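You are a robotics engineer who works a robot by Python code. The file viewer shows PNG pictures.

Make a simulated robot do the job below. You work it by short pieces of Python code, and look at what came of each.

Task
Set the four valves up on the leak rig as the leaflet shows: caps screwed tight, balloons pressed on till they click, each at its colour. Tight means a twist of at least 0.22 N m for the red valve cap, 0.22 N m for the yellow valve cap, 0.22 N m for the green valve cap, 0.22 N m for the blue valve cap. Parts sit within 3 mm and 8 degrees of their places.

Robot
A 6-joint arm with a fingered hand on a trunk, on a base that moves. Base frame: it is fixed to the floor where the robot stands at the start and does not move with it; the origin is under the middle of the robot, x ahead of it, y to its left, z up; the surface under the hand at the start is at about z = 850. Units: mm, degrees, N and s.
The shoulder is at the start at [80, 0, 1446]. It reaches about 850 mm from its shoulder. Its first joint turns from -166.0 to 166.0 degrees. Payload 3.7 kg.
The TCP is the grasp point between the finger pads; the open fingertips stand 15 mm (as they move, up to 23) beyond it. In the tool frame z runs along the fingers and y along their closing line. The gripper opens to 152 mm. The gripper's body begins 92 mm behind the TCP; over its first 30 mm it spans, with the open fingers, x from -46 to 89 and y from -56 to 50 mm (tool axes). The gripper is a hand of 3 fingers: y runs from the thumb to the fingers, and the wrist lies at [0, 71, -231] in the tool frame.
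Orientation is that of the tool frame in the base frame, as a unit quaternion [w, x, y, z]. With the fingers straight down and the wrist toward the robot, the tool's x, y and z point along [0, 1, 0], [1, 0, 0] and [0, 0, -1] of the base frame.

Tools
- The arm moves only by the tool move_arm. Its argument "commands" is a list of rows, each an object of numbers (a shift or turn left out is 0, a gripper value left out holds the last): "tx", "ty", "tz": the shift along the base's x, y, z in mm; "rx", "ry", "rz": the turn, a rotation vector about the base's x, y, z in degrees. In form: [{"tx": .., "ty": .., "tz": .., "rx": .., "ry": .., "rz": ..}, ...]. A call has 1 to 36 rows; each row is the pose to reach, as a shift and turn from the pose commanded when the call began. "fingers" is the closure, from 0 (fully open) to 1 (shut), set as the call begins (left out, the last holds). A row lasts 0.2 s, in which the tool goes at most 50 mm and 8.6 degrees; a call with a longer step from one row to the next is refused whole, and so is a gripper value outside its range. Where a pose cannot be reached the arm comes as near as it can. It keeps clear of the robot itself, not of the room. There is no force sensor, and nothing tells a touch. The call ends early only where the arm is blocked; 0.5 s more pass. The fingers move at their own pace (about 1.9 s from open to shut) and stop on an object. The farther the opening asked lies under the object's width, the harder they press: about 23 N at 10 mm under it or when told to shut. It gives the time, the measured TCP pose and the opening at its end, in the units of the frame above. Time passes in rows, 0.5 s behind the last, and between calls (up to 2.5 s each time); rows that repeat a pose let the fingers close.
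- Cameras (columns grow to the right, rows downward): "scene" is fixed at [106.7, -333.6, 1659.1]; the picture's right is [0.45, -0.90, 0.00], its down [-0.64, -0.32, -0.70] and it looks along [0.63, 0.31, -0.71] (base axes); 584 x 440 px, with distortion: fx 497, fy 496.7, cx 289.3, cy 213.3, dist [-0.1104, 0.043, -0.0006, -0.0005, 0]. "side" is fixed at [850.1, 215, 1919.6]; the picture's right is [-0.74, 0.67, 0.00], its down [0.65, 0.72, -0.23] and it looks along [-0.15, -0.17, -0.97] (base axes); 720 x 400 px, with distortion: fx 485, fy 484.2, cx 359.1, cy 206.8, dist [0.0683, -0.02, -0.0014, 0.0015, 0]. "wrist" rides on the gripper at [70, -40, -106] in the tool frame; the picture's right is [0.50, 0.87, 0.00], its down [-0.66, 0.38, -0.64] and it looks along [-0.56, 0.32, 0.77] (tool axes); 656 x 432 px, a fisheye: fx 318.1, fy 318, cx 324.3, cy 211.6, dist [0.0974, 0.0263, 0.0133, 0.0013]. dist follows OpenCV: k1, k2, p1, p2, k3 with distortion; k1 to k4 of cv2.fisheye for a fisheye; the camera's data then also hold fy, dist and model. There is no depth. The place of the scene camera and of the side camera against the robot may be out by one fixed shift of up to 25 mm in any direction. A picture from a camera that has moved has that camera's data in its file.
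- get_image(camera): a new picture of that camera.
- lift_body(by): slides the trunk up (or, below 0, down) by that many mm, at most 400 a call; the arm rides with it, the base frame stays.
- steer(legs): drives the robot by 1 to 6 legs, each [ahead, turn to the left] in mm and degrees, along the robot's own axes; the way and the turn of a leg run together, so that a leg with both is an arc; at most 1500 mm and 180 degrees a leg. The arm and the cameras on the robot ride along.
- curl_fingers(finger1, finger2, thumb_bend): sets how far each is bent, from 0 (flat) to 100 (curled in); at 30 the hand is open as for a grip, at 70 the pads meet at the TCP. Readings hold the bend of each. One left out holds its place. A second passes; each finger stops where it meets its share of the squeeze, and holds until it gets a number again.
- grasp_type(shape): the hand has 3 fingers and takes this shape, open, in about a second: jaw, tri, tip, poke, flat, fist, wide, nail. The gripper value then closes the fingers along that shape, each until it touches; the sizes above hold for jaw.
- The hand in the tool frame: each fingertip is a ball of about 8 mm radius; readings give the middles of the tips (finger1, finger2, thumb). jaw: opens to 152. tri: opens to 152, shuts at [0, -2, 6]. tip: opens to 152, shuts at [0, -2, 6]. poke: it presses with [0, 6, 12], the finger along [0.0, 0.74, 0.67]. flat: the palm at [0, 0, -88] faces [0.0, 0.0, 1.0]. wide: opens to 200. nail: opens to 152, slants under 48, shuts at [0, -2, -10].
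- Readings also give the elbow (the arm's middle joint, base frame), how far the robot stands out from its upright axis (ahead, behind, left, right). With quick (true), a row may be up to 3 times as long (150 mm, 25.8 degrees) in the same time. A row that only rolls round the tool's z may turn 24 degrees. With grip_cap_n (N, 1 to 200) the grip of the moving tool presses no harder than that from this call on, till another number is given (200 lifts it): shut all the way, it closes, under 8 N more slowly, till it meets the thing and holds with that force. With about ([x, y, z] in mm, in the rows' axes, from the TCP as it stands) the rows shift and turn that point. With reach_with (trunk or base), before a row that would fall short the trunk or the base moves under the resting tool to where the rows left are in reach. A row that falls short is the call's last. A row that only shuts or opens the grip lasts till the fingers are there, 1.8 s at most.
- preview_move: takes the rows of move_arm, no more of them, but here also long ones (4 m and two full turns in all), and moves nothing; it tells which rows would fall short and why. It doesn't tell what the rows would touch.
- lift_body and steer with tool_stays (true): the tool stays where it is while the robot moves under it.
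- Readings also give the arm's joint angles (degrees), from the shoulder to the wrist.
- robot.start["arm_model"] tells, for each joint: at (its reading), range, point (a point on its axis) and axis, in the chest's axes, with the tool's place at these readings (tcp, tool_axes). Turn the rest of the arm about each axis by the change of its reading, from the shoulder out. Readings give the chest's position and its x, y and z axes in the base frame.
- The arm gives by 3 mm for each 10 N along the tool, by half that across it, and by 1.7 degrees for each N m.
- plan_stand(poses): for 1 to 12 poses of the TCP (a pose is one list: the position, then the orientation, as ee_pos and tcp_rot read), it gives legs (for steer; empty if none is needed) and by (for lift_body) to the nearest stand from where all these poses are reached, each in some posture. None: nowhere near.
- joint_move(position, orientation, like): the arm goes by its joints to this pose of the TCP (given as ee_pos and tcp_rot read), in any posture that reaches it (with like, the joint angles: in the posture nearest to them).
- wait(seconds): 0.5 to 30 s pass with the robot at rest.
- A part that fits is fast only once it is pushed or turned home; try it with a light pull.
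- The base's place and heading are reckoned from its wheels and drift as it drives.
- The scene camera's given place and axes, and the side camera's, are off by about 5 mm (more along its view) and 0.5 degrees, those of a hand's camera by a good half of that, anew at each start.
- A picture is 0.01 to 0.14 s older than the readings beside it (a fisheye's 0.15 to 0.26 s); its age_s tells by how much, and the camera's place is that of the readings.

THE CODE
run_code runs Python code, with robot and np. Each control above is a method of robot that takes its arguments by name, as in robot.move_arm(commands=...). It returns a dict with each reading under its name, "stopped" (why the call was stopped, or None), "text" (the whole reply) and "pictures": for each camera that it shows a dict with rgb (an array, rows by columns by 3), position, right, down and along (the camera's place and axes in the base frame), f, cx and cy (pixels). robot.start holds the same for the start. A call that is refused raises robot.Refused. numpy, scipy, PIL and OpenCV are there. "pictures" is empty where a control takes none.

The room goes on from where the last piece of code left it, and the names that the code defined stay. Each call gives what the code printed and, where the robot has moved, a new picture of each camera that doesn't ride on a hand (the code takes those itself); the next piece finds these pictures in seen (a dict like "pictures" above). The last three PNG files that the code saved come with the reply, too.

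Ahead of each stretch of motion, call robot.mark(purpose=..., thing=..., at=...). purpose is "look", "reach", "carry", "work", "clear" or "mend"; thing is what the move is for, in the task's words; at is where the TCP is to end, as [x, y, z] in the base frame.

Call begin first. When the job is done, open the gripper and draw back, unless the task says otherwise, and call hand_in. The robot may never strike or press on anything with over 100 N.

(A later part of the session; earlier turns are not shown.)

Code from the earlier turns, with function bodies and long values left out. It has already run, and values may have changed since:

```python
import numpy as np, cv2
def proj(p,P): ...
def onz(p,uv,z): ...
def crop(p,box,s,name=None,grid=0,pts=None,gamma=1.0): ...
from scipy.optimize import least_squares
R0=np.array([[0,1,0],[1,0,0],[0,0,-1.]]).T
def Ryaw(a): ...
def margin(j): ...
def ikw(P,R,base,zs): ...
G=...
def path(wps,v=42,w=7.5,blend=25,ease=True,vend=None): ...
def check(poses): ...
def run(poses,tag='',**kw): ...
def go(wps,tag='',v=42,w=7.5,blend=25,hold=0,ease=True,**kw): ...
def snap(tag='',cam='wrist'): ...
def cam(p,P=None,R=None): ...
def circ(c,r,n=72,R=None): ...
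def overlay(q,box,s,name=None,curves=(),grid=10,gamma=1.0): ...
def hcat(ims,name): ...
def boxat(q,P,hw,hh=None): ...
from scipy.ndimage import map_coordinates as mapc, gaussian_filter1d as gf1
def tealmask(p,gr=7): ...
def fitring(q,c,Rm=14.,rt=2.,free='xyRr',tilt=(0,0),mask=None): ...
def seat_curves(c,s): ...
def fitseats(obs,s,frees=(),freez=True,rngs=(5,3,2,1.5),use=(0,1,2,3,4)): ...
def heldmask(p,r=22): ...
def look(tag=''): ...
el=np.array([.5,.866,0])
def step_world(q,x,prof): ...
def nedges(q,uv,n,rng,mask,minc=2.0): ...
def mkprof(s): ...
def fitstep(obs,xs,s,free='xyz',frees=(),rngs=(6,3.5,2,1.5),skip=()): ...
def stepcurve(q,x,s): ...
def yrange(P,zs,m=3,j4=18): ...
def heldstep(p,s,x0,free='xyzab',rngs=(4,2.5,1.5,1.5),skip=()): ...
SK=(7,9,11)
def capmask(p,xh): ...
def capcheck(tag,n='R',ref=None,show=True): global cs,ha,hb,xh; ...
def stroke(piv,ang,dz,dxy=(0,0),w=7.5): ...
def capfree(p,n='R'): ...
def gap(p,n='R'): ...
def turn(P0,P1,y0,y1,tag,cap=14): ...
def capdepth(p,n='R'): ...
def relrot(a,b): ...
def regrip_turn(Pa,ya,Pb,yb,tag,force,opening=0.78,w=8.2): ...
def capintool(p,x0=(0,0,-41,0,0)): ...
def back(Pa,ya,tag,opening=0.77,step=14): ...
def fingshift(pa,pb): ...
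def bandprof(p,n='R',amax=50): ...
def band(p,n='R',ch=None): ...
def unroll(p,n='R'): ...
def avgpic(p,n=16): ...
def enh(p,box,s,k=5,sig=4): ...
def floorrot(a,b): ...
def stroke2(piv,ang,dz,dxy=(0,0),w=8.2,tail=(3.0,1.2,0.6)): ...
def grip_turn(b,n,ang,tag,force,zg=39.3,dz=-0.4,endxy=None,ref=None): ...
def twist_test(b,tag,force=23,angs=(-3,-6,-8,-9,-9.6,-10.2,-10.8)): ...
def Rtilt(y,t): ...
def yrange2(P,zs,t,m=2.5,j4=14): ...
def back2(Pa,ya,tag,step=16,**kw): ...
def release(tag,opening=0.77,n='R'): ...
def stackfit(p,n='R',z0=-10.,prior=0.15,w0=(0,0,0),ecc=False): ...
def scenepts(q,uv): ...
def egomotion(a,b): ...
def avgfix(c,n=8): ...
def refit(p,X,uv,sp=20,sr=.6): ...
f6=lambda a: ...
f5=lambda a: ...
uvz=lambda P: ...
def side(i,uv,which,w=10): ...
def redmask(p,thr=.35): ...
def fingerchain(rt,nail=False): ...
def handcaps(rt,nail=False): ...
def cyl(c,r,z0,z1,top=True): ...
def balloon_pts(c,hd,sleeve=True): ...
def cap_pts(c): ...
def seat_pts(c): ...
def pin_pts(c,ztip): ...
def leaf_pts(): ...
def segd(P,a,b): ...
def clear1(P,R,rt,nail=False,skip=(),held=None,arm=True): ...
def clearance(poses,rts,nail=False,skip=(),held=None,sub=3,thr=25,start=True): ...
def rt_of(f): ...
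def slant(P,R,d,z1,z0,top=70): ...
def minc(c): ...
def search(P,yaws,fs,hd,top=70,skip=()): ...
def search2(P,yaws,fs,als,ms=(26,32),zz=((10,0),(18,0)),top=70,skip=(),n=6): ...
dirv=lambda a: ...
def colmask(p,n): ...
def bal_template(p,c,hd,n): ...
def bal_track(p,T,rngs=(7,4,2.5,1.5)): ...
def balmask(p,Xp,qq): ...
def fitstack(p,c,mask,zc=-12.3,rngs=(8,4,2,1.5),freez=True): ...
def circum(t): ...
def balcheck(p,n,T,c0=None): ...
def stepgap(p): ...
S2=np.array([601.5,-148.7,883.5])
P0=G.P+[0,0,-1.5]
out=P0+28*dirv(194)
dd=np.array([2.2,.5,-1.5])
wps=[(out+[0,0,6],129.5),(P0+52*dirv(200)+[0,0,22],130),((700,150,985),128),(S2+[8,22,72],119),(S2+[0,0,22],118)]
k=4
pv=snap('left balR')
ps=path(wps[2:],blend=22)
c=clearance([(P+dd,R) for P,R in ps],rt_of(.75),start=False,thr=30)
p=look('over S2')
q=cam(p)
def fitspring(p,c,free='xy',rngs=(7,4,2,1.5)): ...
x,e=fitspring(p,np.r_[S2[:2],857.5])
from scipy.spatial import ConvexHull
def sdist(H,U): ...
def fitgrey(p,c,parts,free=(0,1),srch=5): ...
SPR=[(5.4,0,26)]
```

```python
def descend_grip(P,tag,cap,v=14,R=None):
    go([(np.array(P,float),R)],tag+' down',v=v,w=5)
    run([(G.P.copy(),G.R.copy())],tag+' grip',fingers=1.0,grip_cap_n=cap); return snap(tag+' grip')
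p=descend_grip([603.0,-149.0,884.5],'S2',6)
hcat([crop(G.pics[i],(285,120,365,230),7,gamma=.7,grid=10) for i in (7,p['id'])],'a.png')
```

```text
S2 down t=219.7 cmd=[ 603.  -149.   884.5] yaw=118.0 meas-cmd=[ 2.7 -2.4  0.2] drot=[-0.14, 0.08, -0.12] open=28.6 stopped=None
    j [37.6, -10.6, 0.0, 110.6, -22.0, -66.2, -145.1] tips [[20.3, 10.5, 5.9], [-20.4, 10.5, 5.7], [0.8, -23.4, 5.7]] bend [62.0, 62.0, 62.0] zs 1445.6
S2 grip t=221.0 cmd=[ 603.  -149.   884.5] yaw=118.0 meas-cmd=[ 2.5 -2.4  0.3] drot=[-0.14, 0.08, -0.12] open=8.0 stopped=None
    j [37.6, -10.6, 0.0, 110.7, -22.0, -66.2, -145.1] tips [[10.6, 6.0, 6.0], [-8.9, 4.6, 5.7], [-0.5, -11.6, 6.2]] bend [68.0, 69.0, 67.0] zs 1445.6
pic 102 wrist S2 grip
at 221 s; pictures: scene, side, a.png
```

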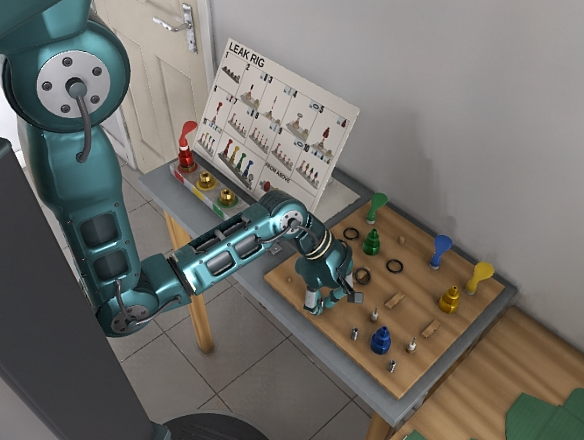

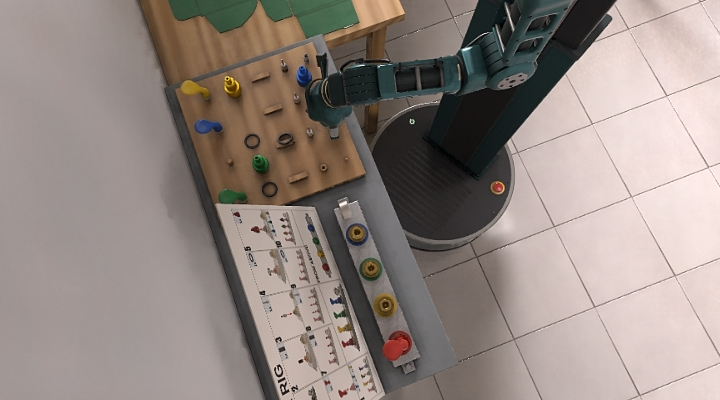

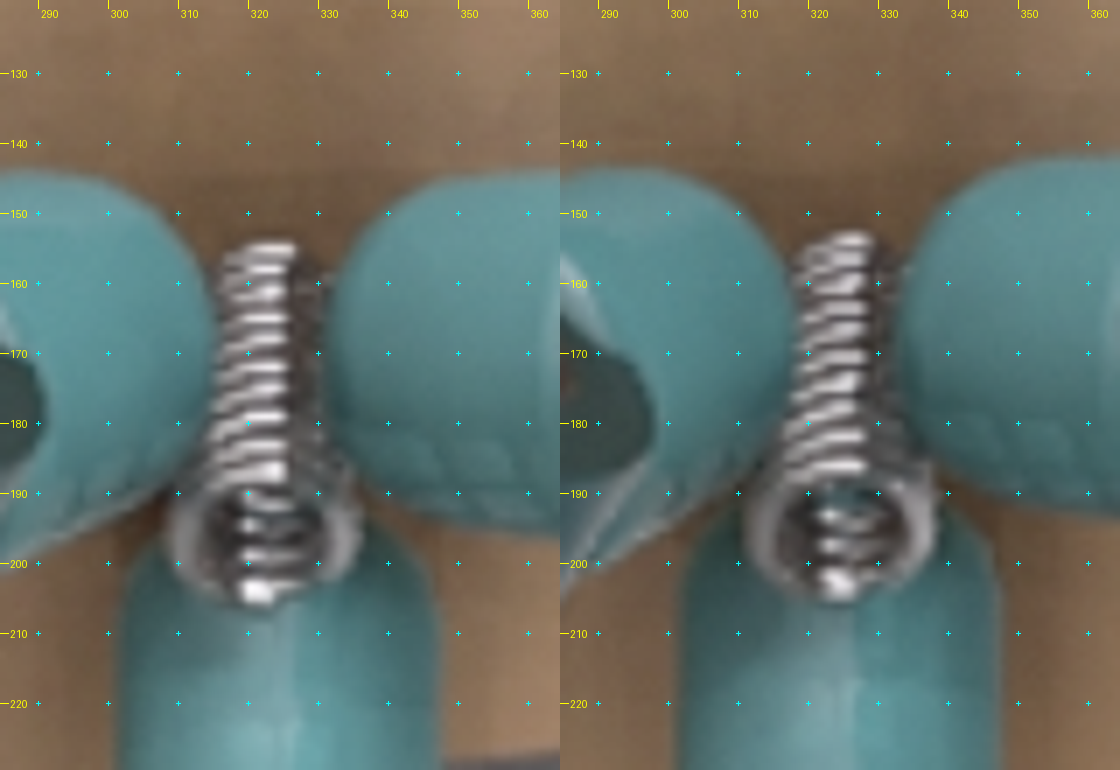

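```python
G.obs.pop('S2'); HS=[((0,0,0),(0,0,21),5.6)]
def carry(wps,tag,rt,held=None,skip=(),nail=False,need=6,blend=30,lift=(),**kw):
    P0,R0_=G.P.copy(),G.R.copy(); pre=[(P0+[0,0,z],R0_) for z in lift]
    if pre: G.P=pre[-1][0]
    try: ps=pre+path(wps,blend=blend)
    finally: G.P=P0
    c=clearance(ps,rt,nail,skip,held,thr=22); m=check(ps); print(len(ps),'joint margin',m.min(),c)
    assert minc(c)>=need and m.min()>=2.5
    return run(ps,tag,**kw)
Ph=G.seat['Y']+[0,0,2+26.3+8]
robot.mark(purpose='carry',thing='spring',at=(G.seat['Y']+[0,0,18]).tolist())
carry([(G.P+[0,0,62],120),((690,90,975),145),(Ph+[-8,-12,26],159),(Ph,159)],'S2 to Y',12,HS,lift=(5,14),blend=22)
p=look('S2 over Y'); q=cam(p)
cs,_,e=fitseats([(q,'Y',heldmask(p,16),())],G.ss,rngs=(7,4,2,1.5)); print(cs,e)
hcat([overlay(q,(275,80,375,225),6,None,seat_curves(cs['Y'],G.ss),gamma=.7),crop(p,(275,80,375,225),6,gamma=.7,grid=10)],'a.png')
```

```text
15 joint margin 21.0 {'seatY': (10.1, 'held', 14)}
S2 to Y t=224.5 cmd=[785.7 224.3 939.3] yaw=159.0 meas-cmd=[-2.2  0.3 -2.4] drot=[-0.32, 0.06, 0.06] open=7.3 stopped=None
    j [-24.6, 20.5, 0.0, 83.5, -31.8, -79.3, -127.9] tips [[9.8, 6.2, 5.9], [-8.9, 4.6, 5.7], [-0.5, -11.6, 6.2]] bend [68.0, 69.0, 68.0] zs 1445.6
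   rest rd-cmd [-2.3  0.1 -2.3] [-0.25 -0.04  0.06] fk-cmd [-0.42 -0.04 -1.94] open 7.0 [[9.8, 6.2, 5.9], [-10.5, 5.1, 6.0], [-0.5, -11.6, 6.2]]
pic 103 wrist S2 over Y
{'Y': array([788.96, 224.81, 905.02])} (0.23, 137)
at 225 s; pictures: scene, side, a.png
```

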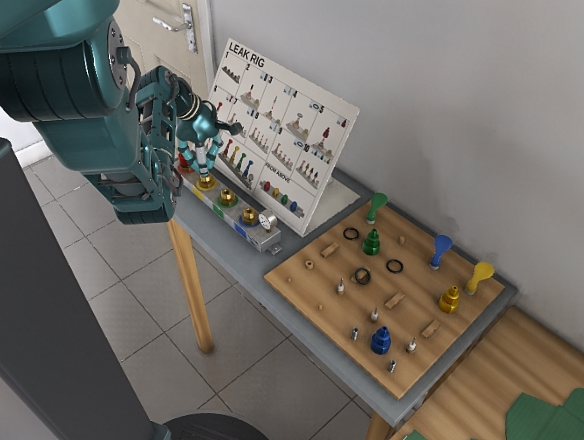

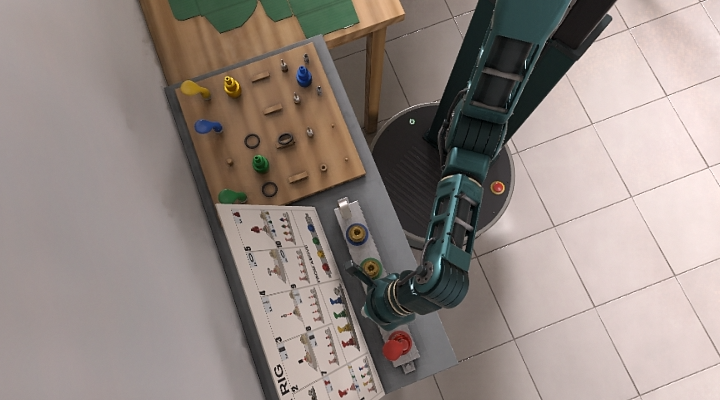

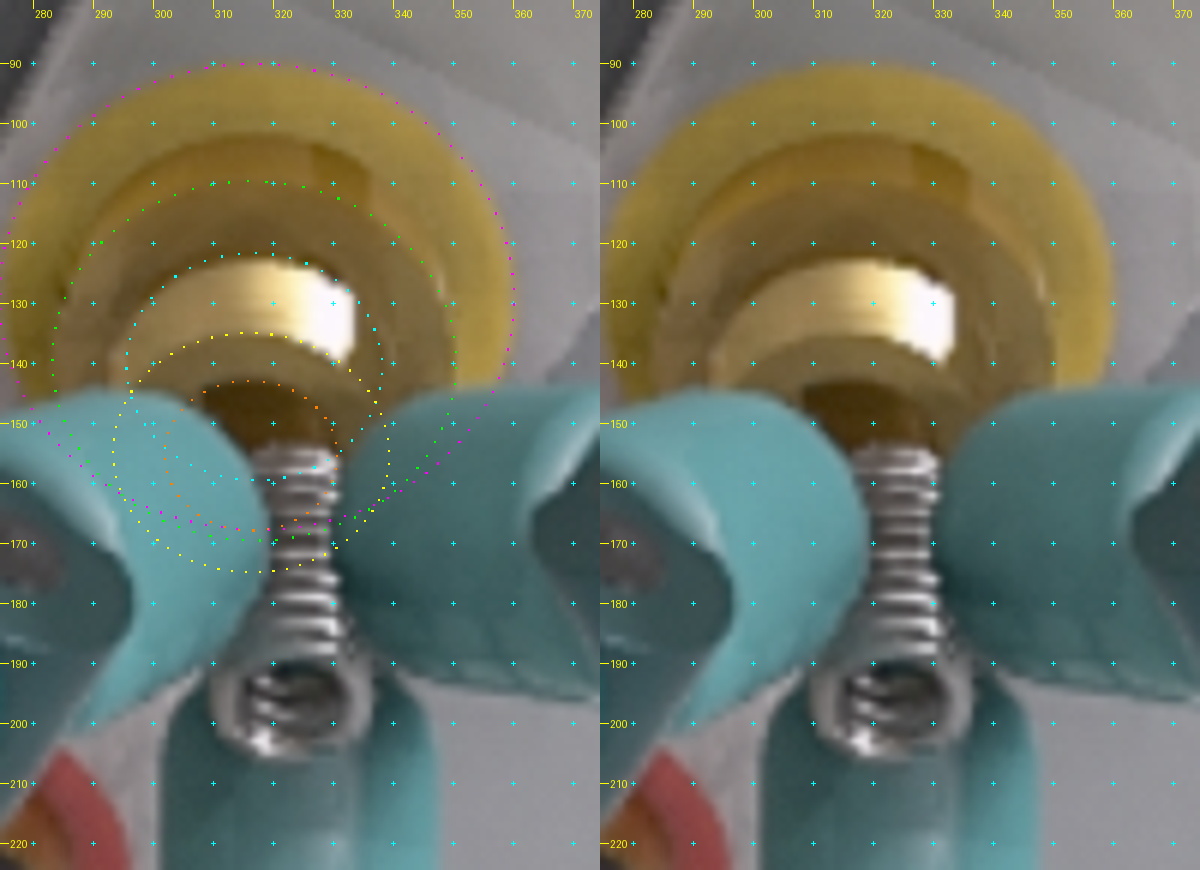

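```python
def springpose(p,zt=0.3):
    """top ring centre and bottom centre of the held spring, in the tool"""
    q=cam(p,np.zeros(3),R0); a=p['rgb'].astype(float); sat=(a.max(2)-a.min(2))/(a.max(2)+10); Y=a.mean(2)
    best=None
    for du in np.arange(-2.5,2.6,.125):
        for dv in np.arange(-2.5,2.6,.125):
            c=np.array([du,dv,-zt]); A=np.linspace(0,2*np.pi,48,endpoint=False); d=c-q['position']; a0=np.arctan2(d[1],d[0]); A=a0+np.radians(np.linspace(-105,105,40))
            f=lambda r,img:mapc(img,proj(q,c+np.c_[r*np.cos(A),r*np.sin(A),0*A])[:,::-1].T,order=1).mean()
            s=f(6.1,sat)-f(4.8,sat)
            if best is None or s>best[0]: best=(s,c)
    t=best[1]; best=None
    for du in np.arange(-3,3.1,.125):
        for dv in np.arange(-3,3.1,.125):
            c=np.array([du,dv,-zt-26]); d=q['position']-c; A=np.arctan2(d[1],d[0])+np.radians(np.linspace(-38,38,20))
            f=lambda r,img:mapc(img,proj(q,c+np.c_[r*np.cos(A),r*np.sin(A),0*A])[:,::-1].T,order=1).mean()
            s=f(4.9,a[...,2])-f(5.9,a[...,2])-3*((c-t)@(R0@el))**2
            if best is None or s>best[0]: best=(s,c)
    return t@R0,best[1]@R0
def springcheck(tag,n,c0=None,pic=None):
    p=look(tag) if pic is None else pic; q=cam(p); keep=G.seat[n].copy()
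    if c0 is not None: G.seat[n]=np.array(c0,float)
    try: cs,_,e=fitseats([(q,n,heldmask(p,16),())],G.ss,rngs=(7,4,2,1.5))
    finally: G.seat[n]=keep
    c=cs[n]; t,b=springpose(p); B=p['cmdP']+p['cmdR']@b; T=p['cmdP']+p['cmdR']@t
    print(' seat',np.round(c,2),e,'top',np.round(t,2),'bottom',np.round(b,2),'tips',np.round(circum(p['rd']['fingertips']),2),'bottom-seat',np.round(B-c,2),'top-seat',np.round(T-c,2))
    hcat([overlay(q,(275,80,375,225),6,None,seat_curves(c,G.ss)[::2]+[circ(B,5.4,30),circ(T,5.4,30)],gamma=.7),crop(p,(275,80,375,225),6,gamma=.7,grid=10)],'a.png')
    return c,B,T
print([np.round(x,2) for x in springpose(G.pics[14])])
c,B,T=springcheck('','Y',pic=p)
```

```text
[array([-1.38,  0.75,  0.3 ]), array([ 0.  ,  0.12, 26.3 ])]
 seat [788.96 224.81 905.02] (0.23, 137) top [-0.38  0.38  0.3 ] bottom [ 0.5   0.25 26.3 ] tips [-0.04  0.02] bottom-seat [-3.67 -0.88  7.98] top-seat [-3.47 -0.02 33.98]
at 225 s; pictures: a.png
```

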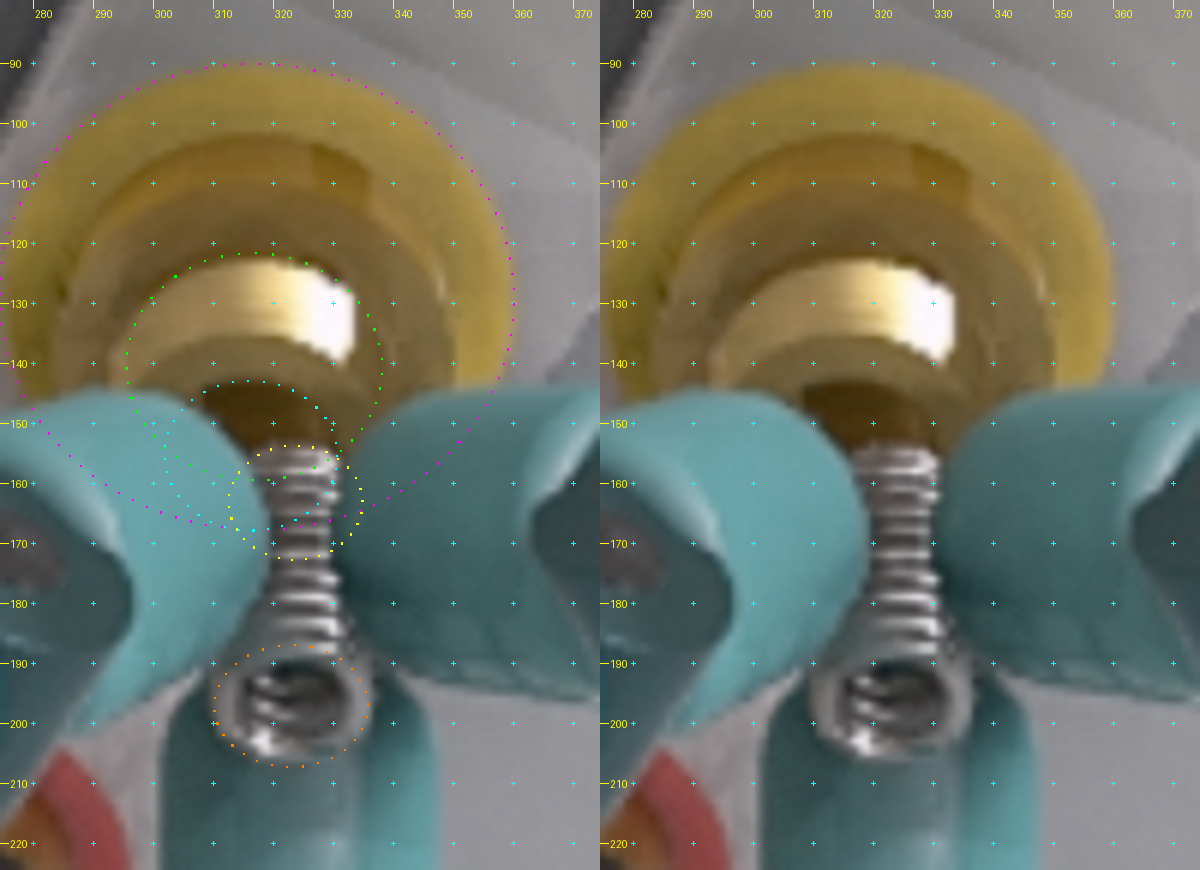

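```python
P1=G.P+[3.4,.7,-5.2]; run([(G.P+[2.6,.55,-2.6],G.R),(P1,G.R)],'S2 above'); c,B,T=springcheck('S2 above','Y',c)
```

```text
S2 above t=225.9 cmd=[789.1 225.  934.1] yaw=159.0 meas-cmd=[-0.7 -0.7  0.5] drot=[-0.25, -0.04, 0.06] open=7.0 stopped=None
    j [-24.2, 21.0, 0.0, 81.8, -31.8, -78.1, -127.5] tips [[9.8, 6.2, 5.9], [-9.1, 5.4, 6.0], [-0.5, -11.6, 6.2]] bend [68.0, 69.0, 68.0] zs 1445.6
   rest rd-cmd [-0.9 -0.6  0.1] [-0.25 -0.04  0.06] fk-cmd [ 0.37  0.41 -1.08] open 7.0 [[9.8, 6.2, 5.9], [-9.1, 5.4, 6.0], [-0.5, -11.6, 6.2]]
pic 104 wrist S2 above
 seat [787.87 225.24 904.47] (0.22, 115) top [0.   0.75 0.3 ] bottom [ 0.62  0.62 26.3 ] tips [ 0.61 -0.36] bottom-seat [ 0.43 -0.6   3.33] top-seat [ 0.53  0.02 29.33]
at 226 s; pictures: scene, side, a.png
```

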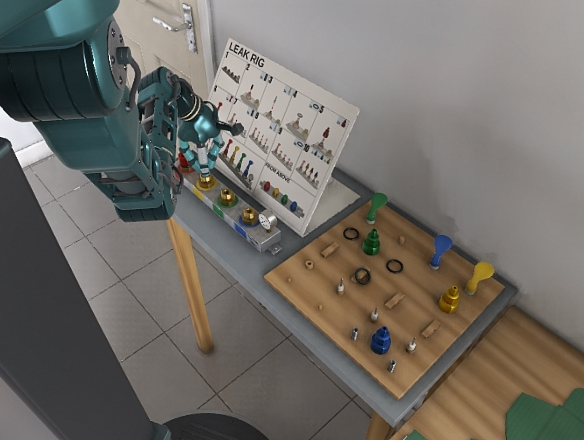

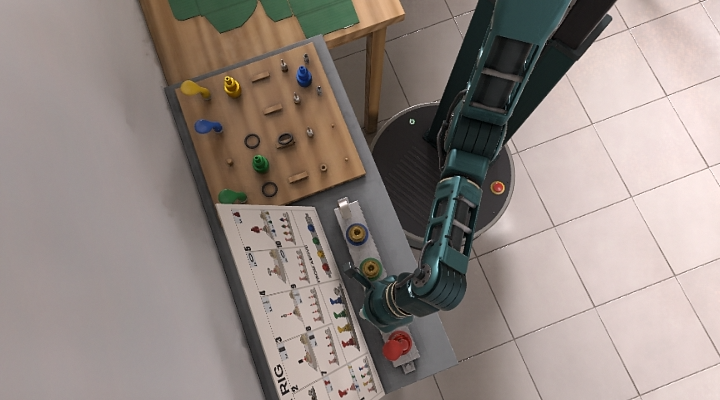

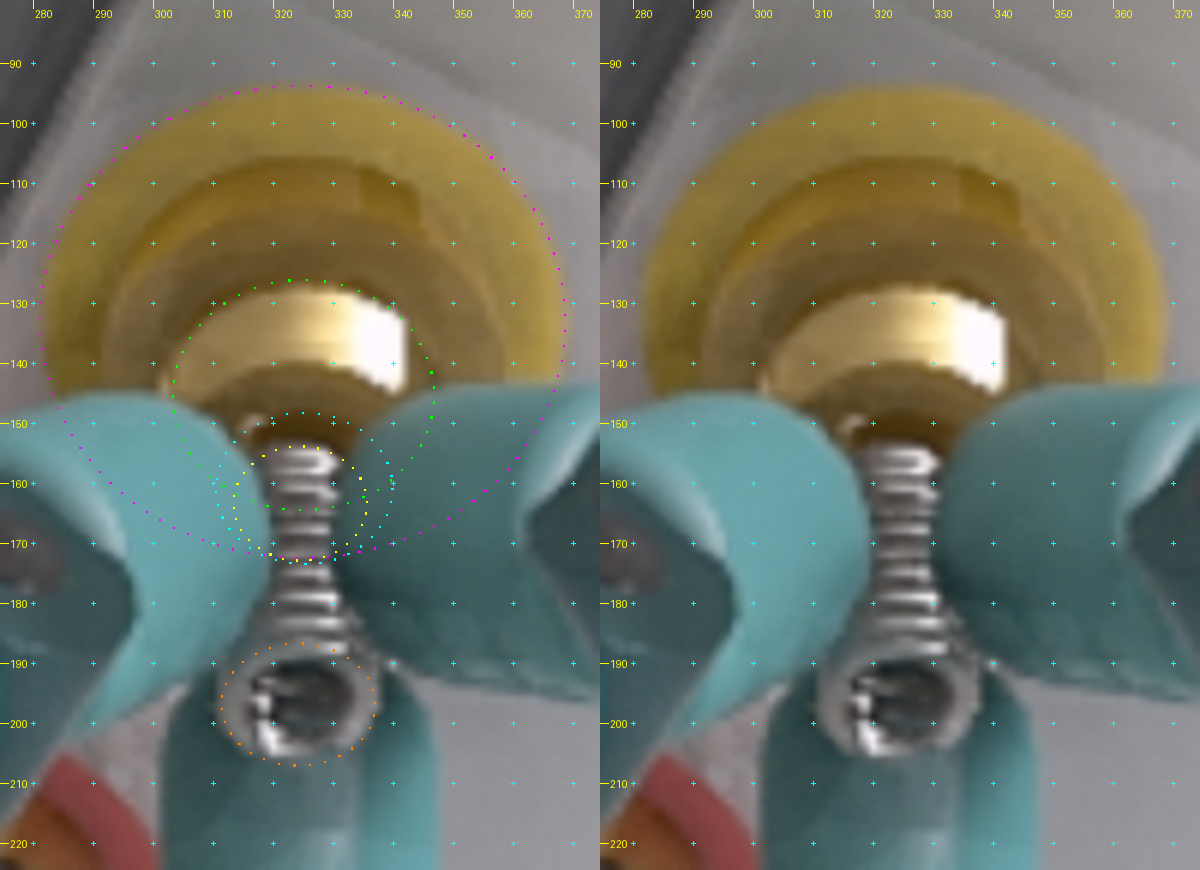

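```python
P1=G.P+[-.45,.4,0]; run([(P1+[0,0,-z],G.R) for z in (1.5,4.5,8.5,11.5,13)],'S2 in'); c,B,T=springcheck('S2 in','Y',c)
```

```text
S2 in t=227.9 cmd=[788.6 225.4 921.1] yaw=159.0 meas-cmd=[-0.2 -1.   1.6] drot=[-0.09, -0.06, -0.1] open=8.6 stopped=None
    j [-24.1, 20.9, 0.0, 79.4, -32.1, -75.8, -126.1] tips [[9.8, 6.2, 5.9], [-9.1, 5.4, 6.0], [-0.1, -12.0, 3.7]] bend [68.0, 69.0, 67.0] zs 1446.3
   rest rd-cmd [-0.25 -1.    1.7 ] [-0.16  0.03 -0.1 ] fk-cmd [ 1.33 -1.23  0.74] open 8.0 [[9.8, 6.2, 5.9], [-9.1, 5.4, 6.0], [0.3, -12.2, 6.4]]
pic 105 wrist S2 in
 seat [787.27 225.81 903.52] (0.16, 78) top [-0.38  0.5   0.3 ] bottom [-3.   3.  26.3] tips [ 0.63 -0.72] bottom-seat [-0.34  3.46 -8.72] top-seat [ 1.05  0.12 17.28]
at 228 s; pictures: scene, side, a.png
```

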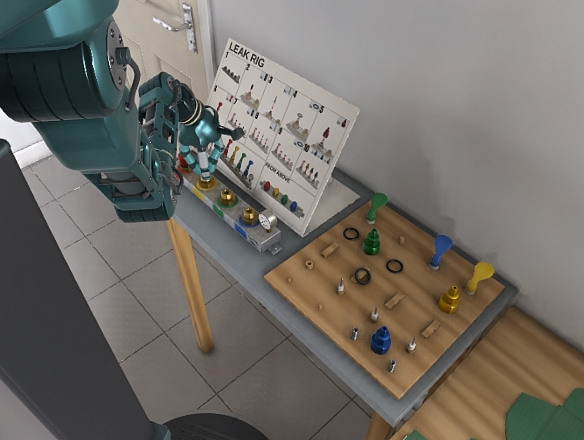

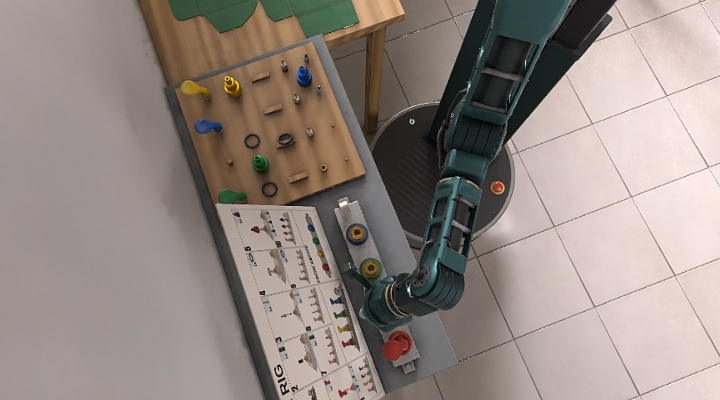

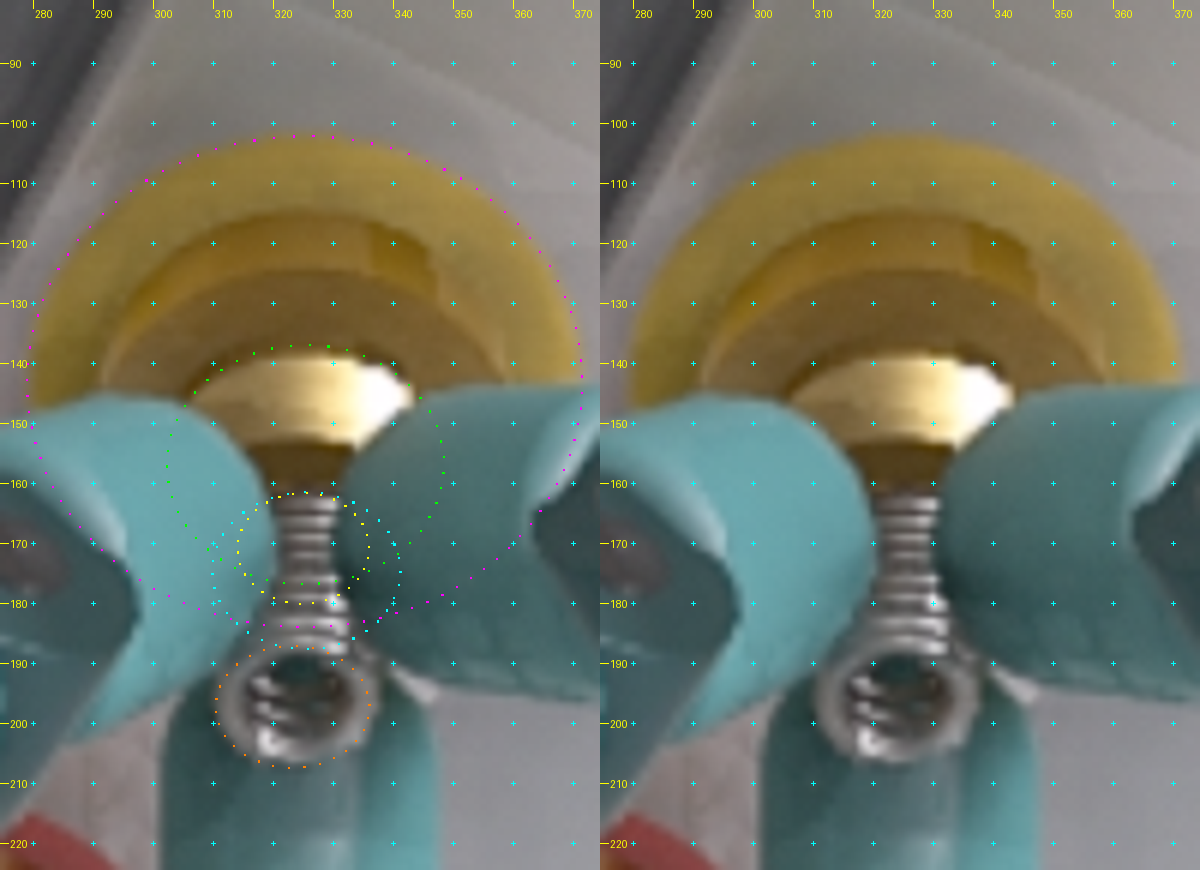

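```python
def scan(name,P,f,yaws,nail=False,zs=(0,25,50)):
    for y in yaws:
        P=np.array(P,float); m=min(margin(ikw(P+[0,0,z],Ryaw(y),G.base,G.zs)) for z in (0,50))
        c=clearance([(P+[0,0,z],Ryaw(y)) for z in zs],rt_of(f),nail,skip=(name,),start=False,thr=15); print(name,y,'jm',round(m),{k:v[:2] for k,v in c.items()})
scan('S3',(571.5,-232,884),.82,range(40,125,10))
scan('S4',(540.5,-313,884),.82,range(20,115,10))
```

```text
S3 40 jm 4 {'P3': (-1.5, 'f22'), 'capB': (14.1, 'th3')}
S3 50 jm 10 {'P3': (2.4, 'f22'), 'capB': (9.6, 'th3')}
S3 60 jm 16 {'capB': (5.2, 'th3'), 'P3': (9.0, 'f22')}
S3 70 jm 22 {'capB': (-1.5, 'th2')}
S3 80 jm 28 {'capB': (-7.6, 'th2')}
S3 90 jm 33 {'capB': (-10.6, 'th2')}
S3 100 jm 25 {'capB': (-10.4, 'th2')}
S3 110 jm 14 {'capB': (-7.1, 'th2')}
S3 120 jm 2 {'capB': (-0.9, 'th2')}
S4 20 jm 3 {'capB': (4.1, 'f13'), 'P4': (5.6, 'f22')}
S4 30 jm 8 {'P4': (-0.0, 'f22'), 'capB': (8.5, 'f13')}
S4 40 jm 14 {'P4': (-1.2, 'f22'), 'capB': (12.9, 'f13')}
S4 50 jm 20 {'P4': (3.1, 'f22'), 'capB': (9.9, 'f23')}
S4 60 jm 25 {'capB': (5.4, 'f23'), 'P4': (9.9, 'f22')}
S4 70 jm 31 {'capB': (1.3, 'f23')}
S4 80 jm 34 {'capB': (-5.6, 'f22')}
S4 90 jm 23 {'capB': (-10.2, 'f22')}
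S4 100 jm 12 {'capB': (-10.9, 'f22')}
S4 110 jm 0 {'capB': (-10.1, 'f22')}
at 228 s; pictures: none, as the robot has not moved
```

```python
def leave(wps,tag,f,lift=(6,18),nail=False,need=5,skip=(),hold=1,blend=25,**kw):
    P0,R_=G.P.copy(),G.R.copy(); pre=[(P0,R_)]*hold+[(P0+[0,0,z],R_) for z in lift]; G.P=pre[-1][0]
    try: ps=pre+path(wps,blend=blend)
    finally: G.P=P0
    c=clearance(ps[hold+1:],rt_of(f),nail,skip,thr=20,start=False); m=check(ps); print(len(ps),'joint margin',m.min(),c)
    assert minc(c)>=need and m.min()>=2.5
    return run(ps,tag,fingers=f,**kw)
S3=np.array([571.5,-232,884.])
G.obs['sprY']=cyl(G.seat['Y'],5.4,903,913)
robot.mark(purpose='reach',thing='spring',at=S3.tolist())
leave([(G.P+[-6,-8,42],157),((665,40,968),112),(S3+[6,22,68],60),(S3+[0,0,30],58)],'to S3',.825)
p=look('over S3'); q=cam(p)
c=fitgrey(p,np.r_[S3[:2],858.5],SPR); print(c,fitgrey(p,c,SPR,free=(0,1,2)))
X,_,e=fitstep([(q,tealmask(p))],[[575.5+c[0]-571.5,-282+c[1]+232,858,0,0]],G.cap,free='xyz',skip=SK); print('capB',X,e)
overlay(q,(0,0,656,432),2,'a.png',[circ(c+[0,0,26],5.4,20),stepcurve(q,X[0],G.cap),G.obs['P3']],grid=50,gamma=.8)
```

```text
19 joint margin 7.0 {'capB': (14.3, 'th2', 15), 'sprY': (15.2, 'f13', 0), 'P3': (19.1, 'f22', 15)}
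to S3 t=233.6 cmd=[ 571.5 -232.   914. ] yaw=58.0 meas-cmd=[ 0.9 -0.1  0.1] drot=[0.08, -0.14, -0.05] open=26.1 stopped=None
    j [47.6, 3.1, 0.0, 102.5, -39.7, -97.0, -106.2] tips [[18.9, 10.5, 6.0], [-19.0, 11.2, 5.9], [-0.3, -22.3, 5.9]] bend [63.0, 63.0, 63.0] zs 1446.8
   rest rd-cmd [ 1.1 -0.3  0.3] [ 0.11 -0.03 -0.41] fk-cmd [ 2.21 -0.26  0.85] open 26.1 [[18.9, 10.5, 6.0], [-19.0, 11.2, 5.9], [-0.3, -22.3, 5.9]]
pic 106 wrist over S3
[ 571.75 -231.6   858.5 ] [ 570.01 -231.53  861.6 ]
capB [[ 574.36 -279.95  861.28    0.      0.  ]] (0.28, 64)
at 234 s; pictures: scene, side, a.png
```

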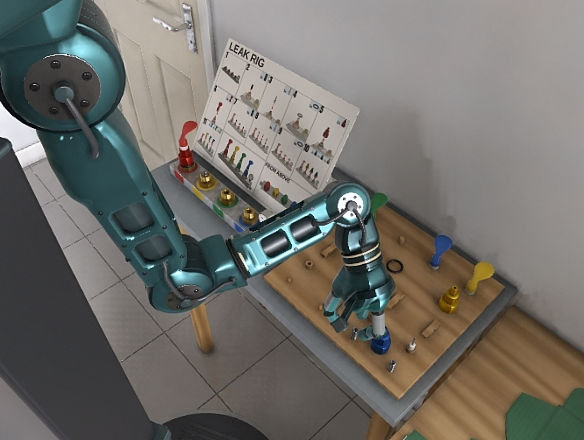

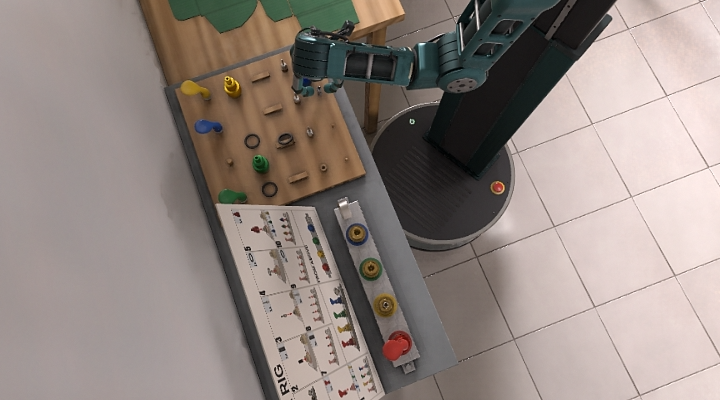

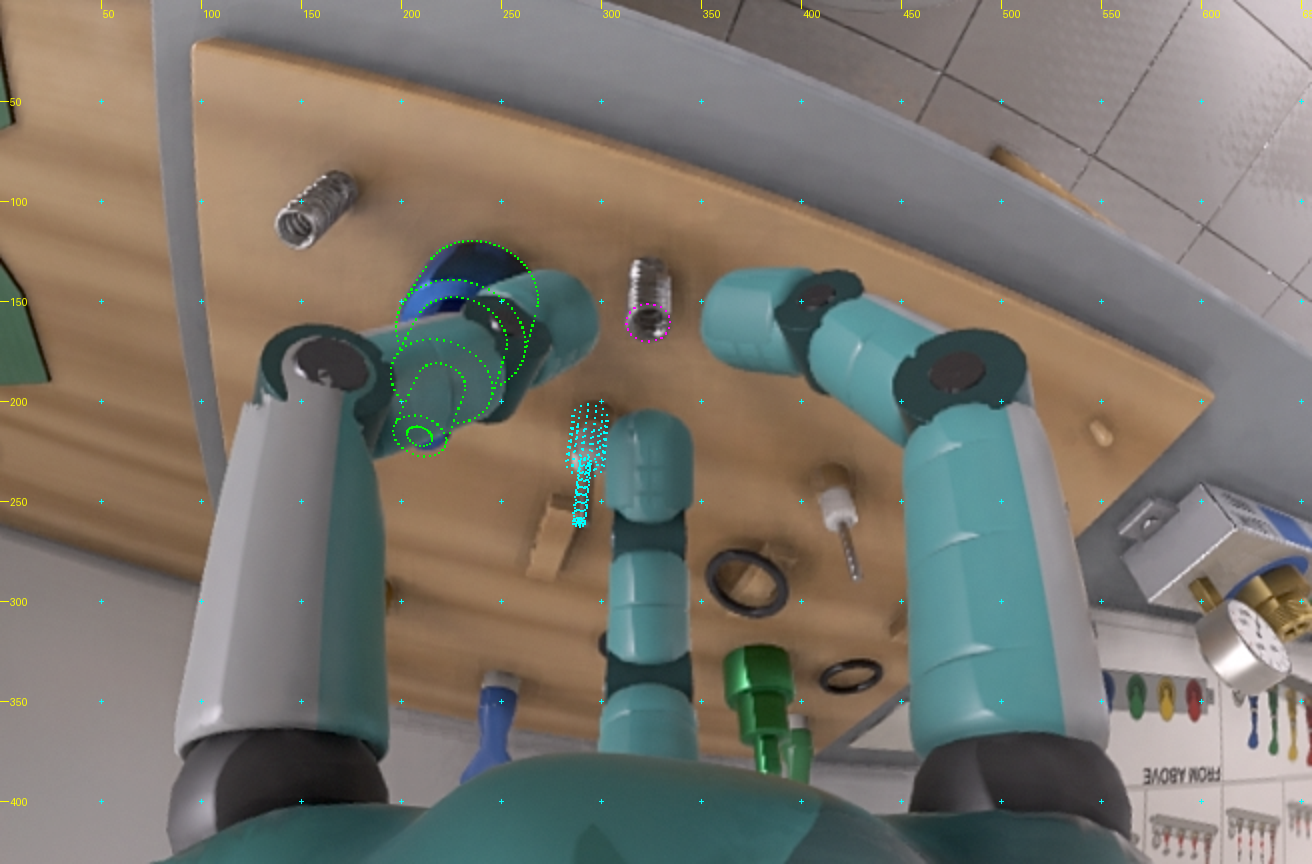

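```python
c=fitgrey(p,np.r_[c[:2],860],SPR); print(c,'S4',fitgrey(p,[540.5,-313,860],SPR))
G.obs['capB']=cap_pts(np.array([575.3,-280.5,857.5]))
p=descend_grip([c[0],c[1],885.6],'S3',6,R=57)
hcat([crop(G.pics[i],(285,120,365,230),7,gamma=.7,grid=10) for i in (102,p['id'])],'a.png'); print(springpose(p))
```

```text
[ 570.9  -231.57  860.  ] S4 [ 540.01 -314.02  860.  ]
S3 down t=235.4 cmd=[ 570.9 -231.6  885.6] yaw=57.0 meas-cmd=[ 1.6 -0.8  0.1] drot=[0.14, 0.08, -0.24] open=26.1 stopped=None
    j [47.7, 3.0, 0.0, 96.6, -39.5, -93.1, -101.4] tips [[18.9, 10.5, 6.0], [-19.0, 11.2, 5.9], [-0.3, -22.3, 5.9]] bend [63.0, 63.0, 63.0] zs 1446.8
S3 grip t=236.8 cmd=[ 570.9 -231.6  885.6] yaw=57.0 meas-cmd=[ 1.6 -0.8  0. ] drot=[0.14, 0.08, -0.24] open=7.6 stopped=None
    j [47.7, 3.0, 0.0, 96.6, -39.5, -93.1, -101.4] tips [[10.3, 6.8, 6.4], [-9.1, 6.1, 5.9], [0.4, -11.4, 5.5]] bend [69.0, 68.0, 67.0] zs 1446.8
pic 107 wrist S3 grip
(array([-0.38,  1.  ,  0.3 ]), array([-0.5 , -0.12, 26.3 ]))
at 237 s; pictures: scene, side, a.png
```

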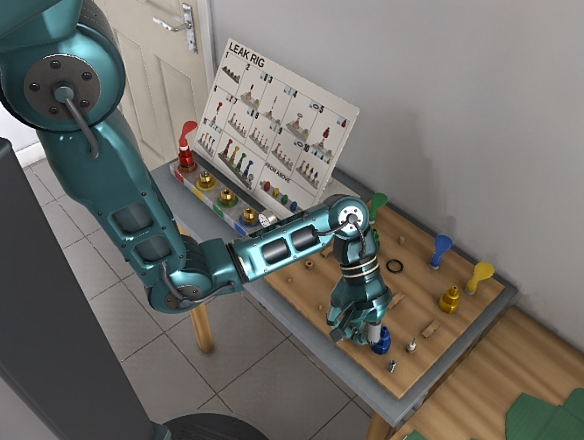

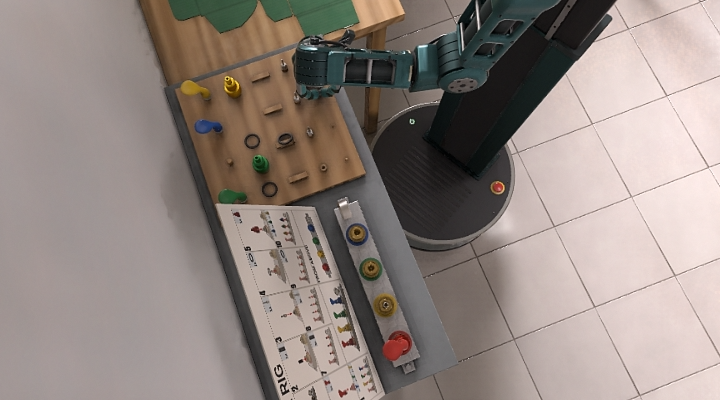

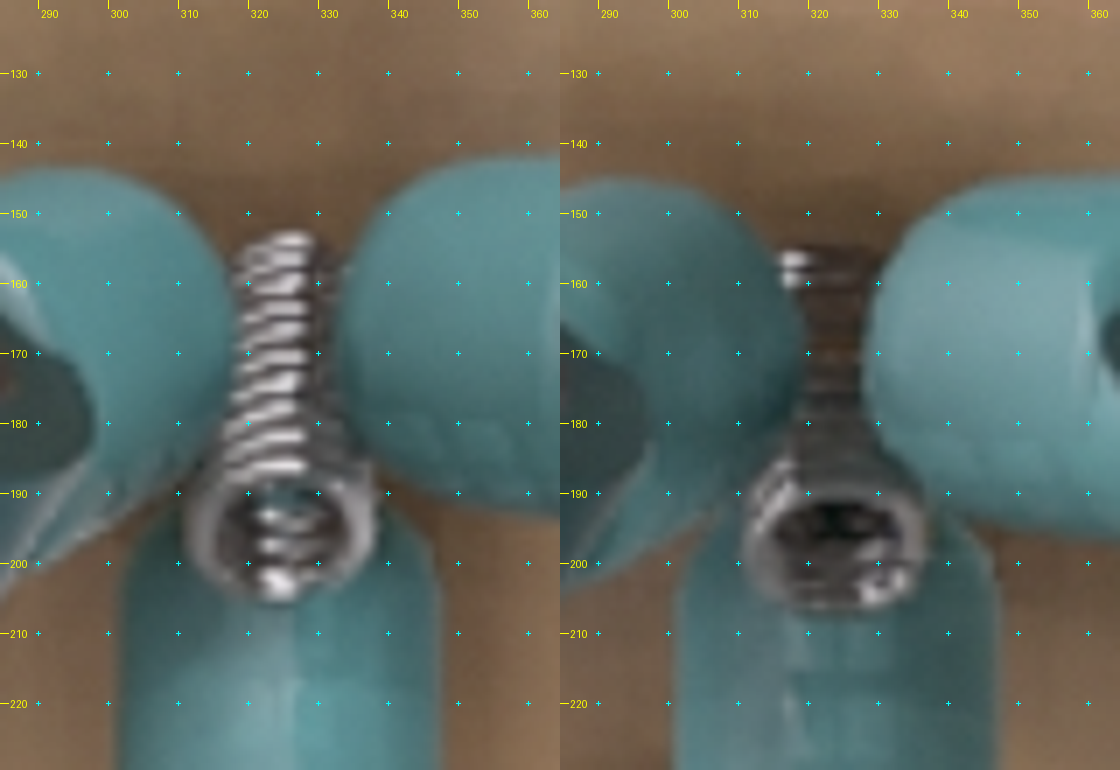

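```python
G.obs.pop('S3'); Ph=G.seat['G']+[2.2,.8,2+26.3+7]
robot.mark(purpose='carry',thing='spring',at=(G.seat['G']+[2,1,18]).tolist())
carry([(G.P+[0,3,66],60),((660,40,970),112),(Ph+[-8,-10,24],135),(Ph,135)],'S3 to G',12,HS,lift=(5,14),blend=22)
c,B,T=springcheck('S3 over G','G',G.seat['G']+[2.2,.8,2])
```

```text
16 joint margin 7.0 {'capB': (7.9, 'th2', 0), 'seatG': (8.8, 'held', 15), 'P3': (11.4, 'f22', 0)}
S3 to G t=240.5 cmd=[758.7 149.1 938.3] yaw=135.0 meas-cmd=[-1.5  1.3  0.6] drot=[0.12, 0.3, -0.08] open=8.5 stopped=None
    j [-18.9, 14.7, 0.0, 92.8, -37.4, -92.2, -115.1] tips [[10.3, 6.8, 6.4], [-9.1, 6.1, 5.9], [0.4, -11.4, 5.5]] bend [69.0, 69.0, 67.0] zs 1446.8
   rest rd-cmd [-1.5  1.1  0.2] [ 0.27  0.24 -0.08] fk-cmd [-0.33  1.99  1.62] open 8.5 [[10.3, 6.8, 6.4], [-9.1, 6.1, 5.9], [0.4, -11.4, 5.5]]
pic 108 wrist S3 over G
 seat [761.1  148.19 903.51] (0.18, 134) top [-0.88  0.62  0.3 ] bottom [-0.38 -0.12 26.3 ] tips [0.83 0.16] bottom-seat [-2.05  1.09  8.49] top-seat [-2.22  1.97 34.49]
at 241 s; pictures: scene, side, a.png
```

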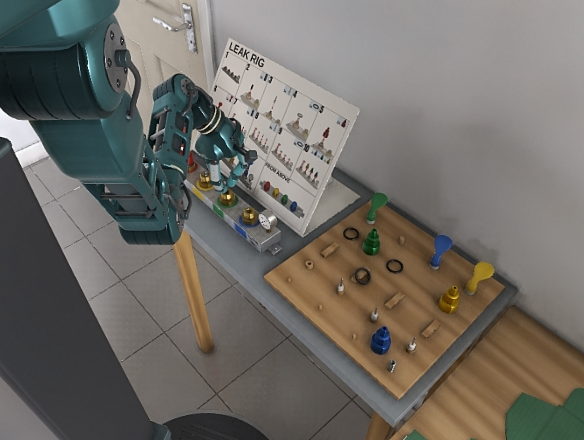

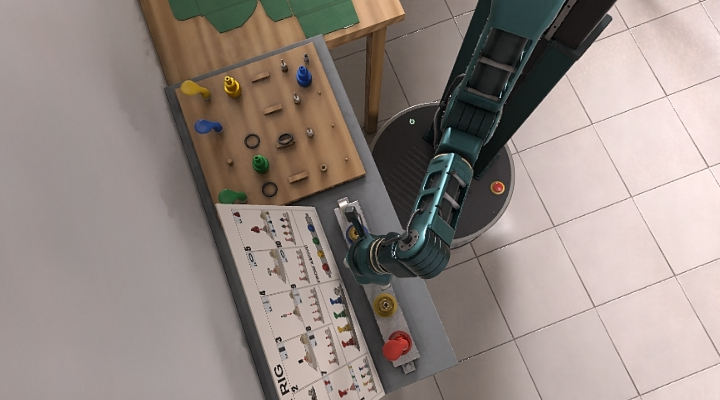

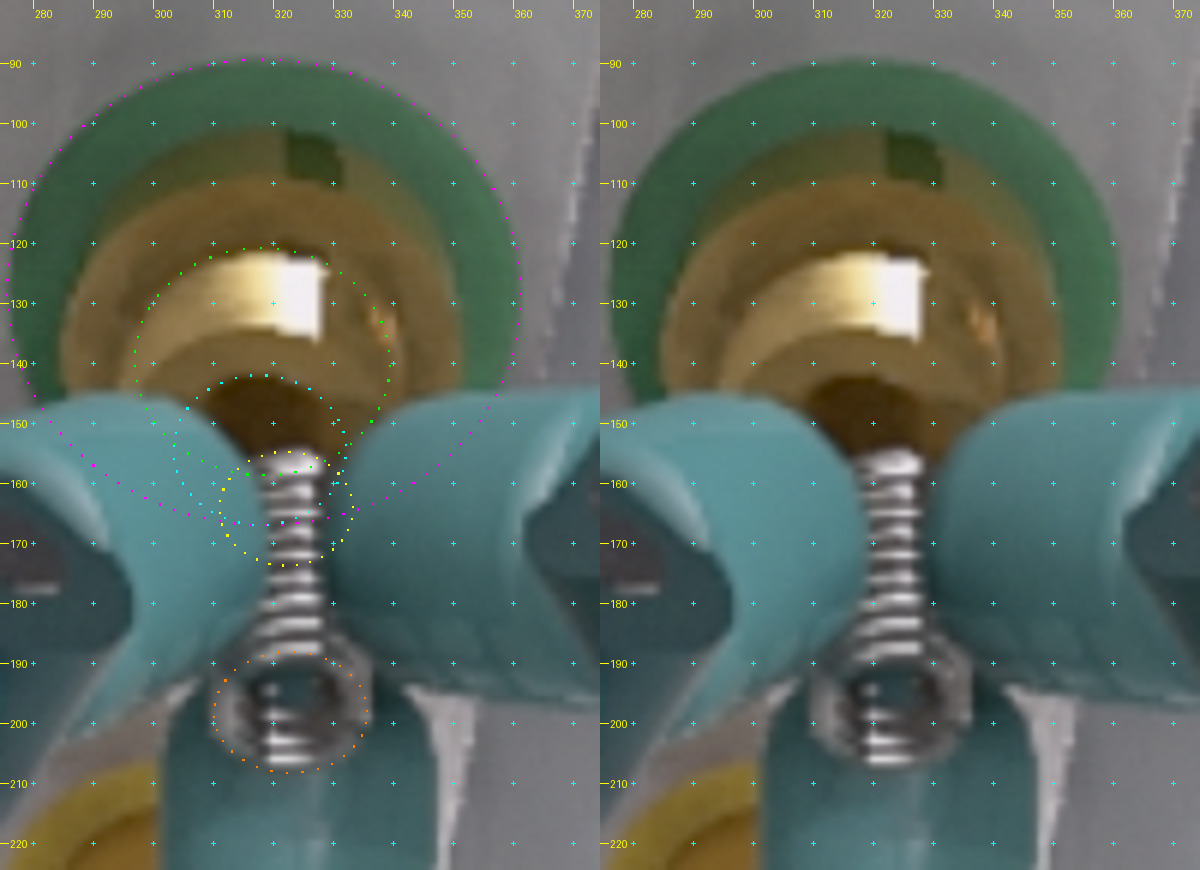

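```python
def nudge(d,tag):
    d=np.array(d,float); return run([(G.P+d*[.75,.75,.5],G.R),(G.P+d,G.R)],tag)
nudge([1.5,-1.2,-5.8],'S3 above'); c,B,T=springcheck('S3 above','G',c)
```

```text
S3 above t=241.9 cmd=[760.2 147.9 932.5] yaw=135.0 meas-cmd=[0.2 1.9 1.9] drot=[0.12, 0.3, -0.08] open=8.2 stopped=None
    j [-18.5, 14.8, 0.0, 91.3, -37.2, -90.9, -114.5] tips [[10.3, 6.8, 6.4], [-9.1, 6.1, 5.9], [0.4, -11.4, 5.5]] bend [69.0, 69.0, 67.0] zs 1446.8
   rest rd-cmd [0.3 1.8 1.7] [ 0.12  0.3  -0.08] fk-cmd [0.96 1.91 1.37] open 8.7 [[10.3, 6.8, 6.4], [-9.1, 6.1, 5.9], [0.4, -11.4, 5.5]]
pic 109 wrist S3 above
 seat [759.47 148.52 904.01] (0.18, 113) top [-1.    0.62  0.3 ] bottom [-0.12  0.25 26.3 ] tips [0.83 0.16] bottom-seat [ 0.64 -0.35  2.19] top-seat [ 1.    0.53 28.19]
at 242 s; pictures: scene, side, a.png
```

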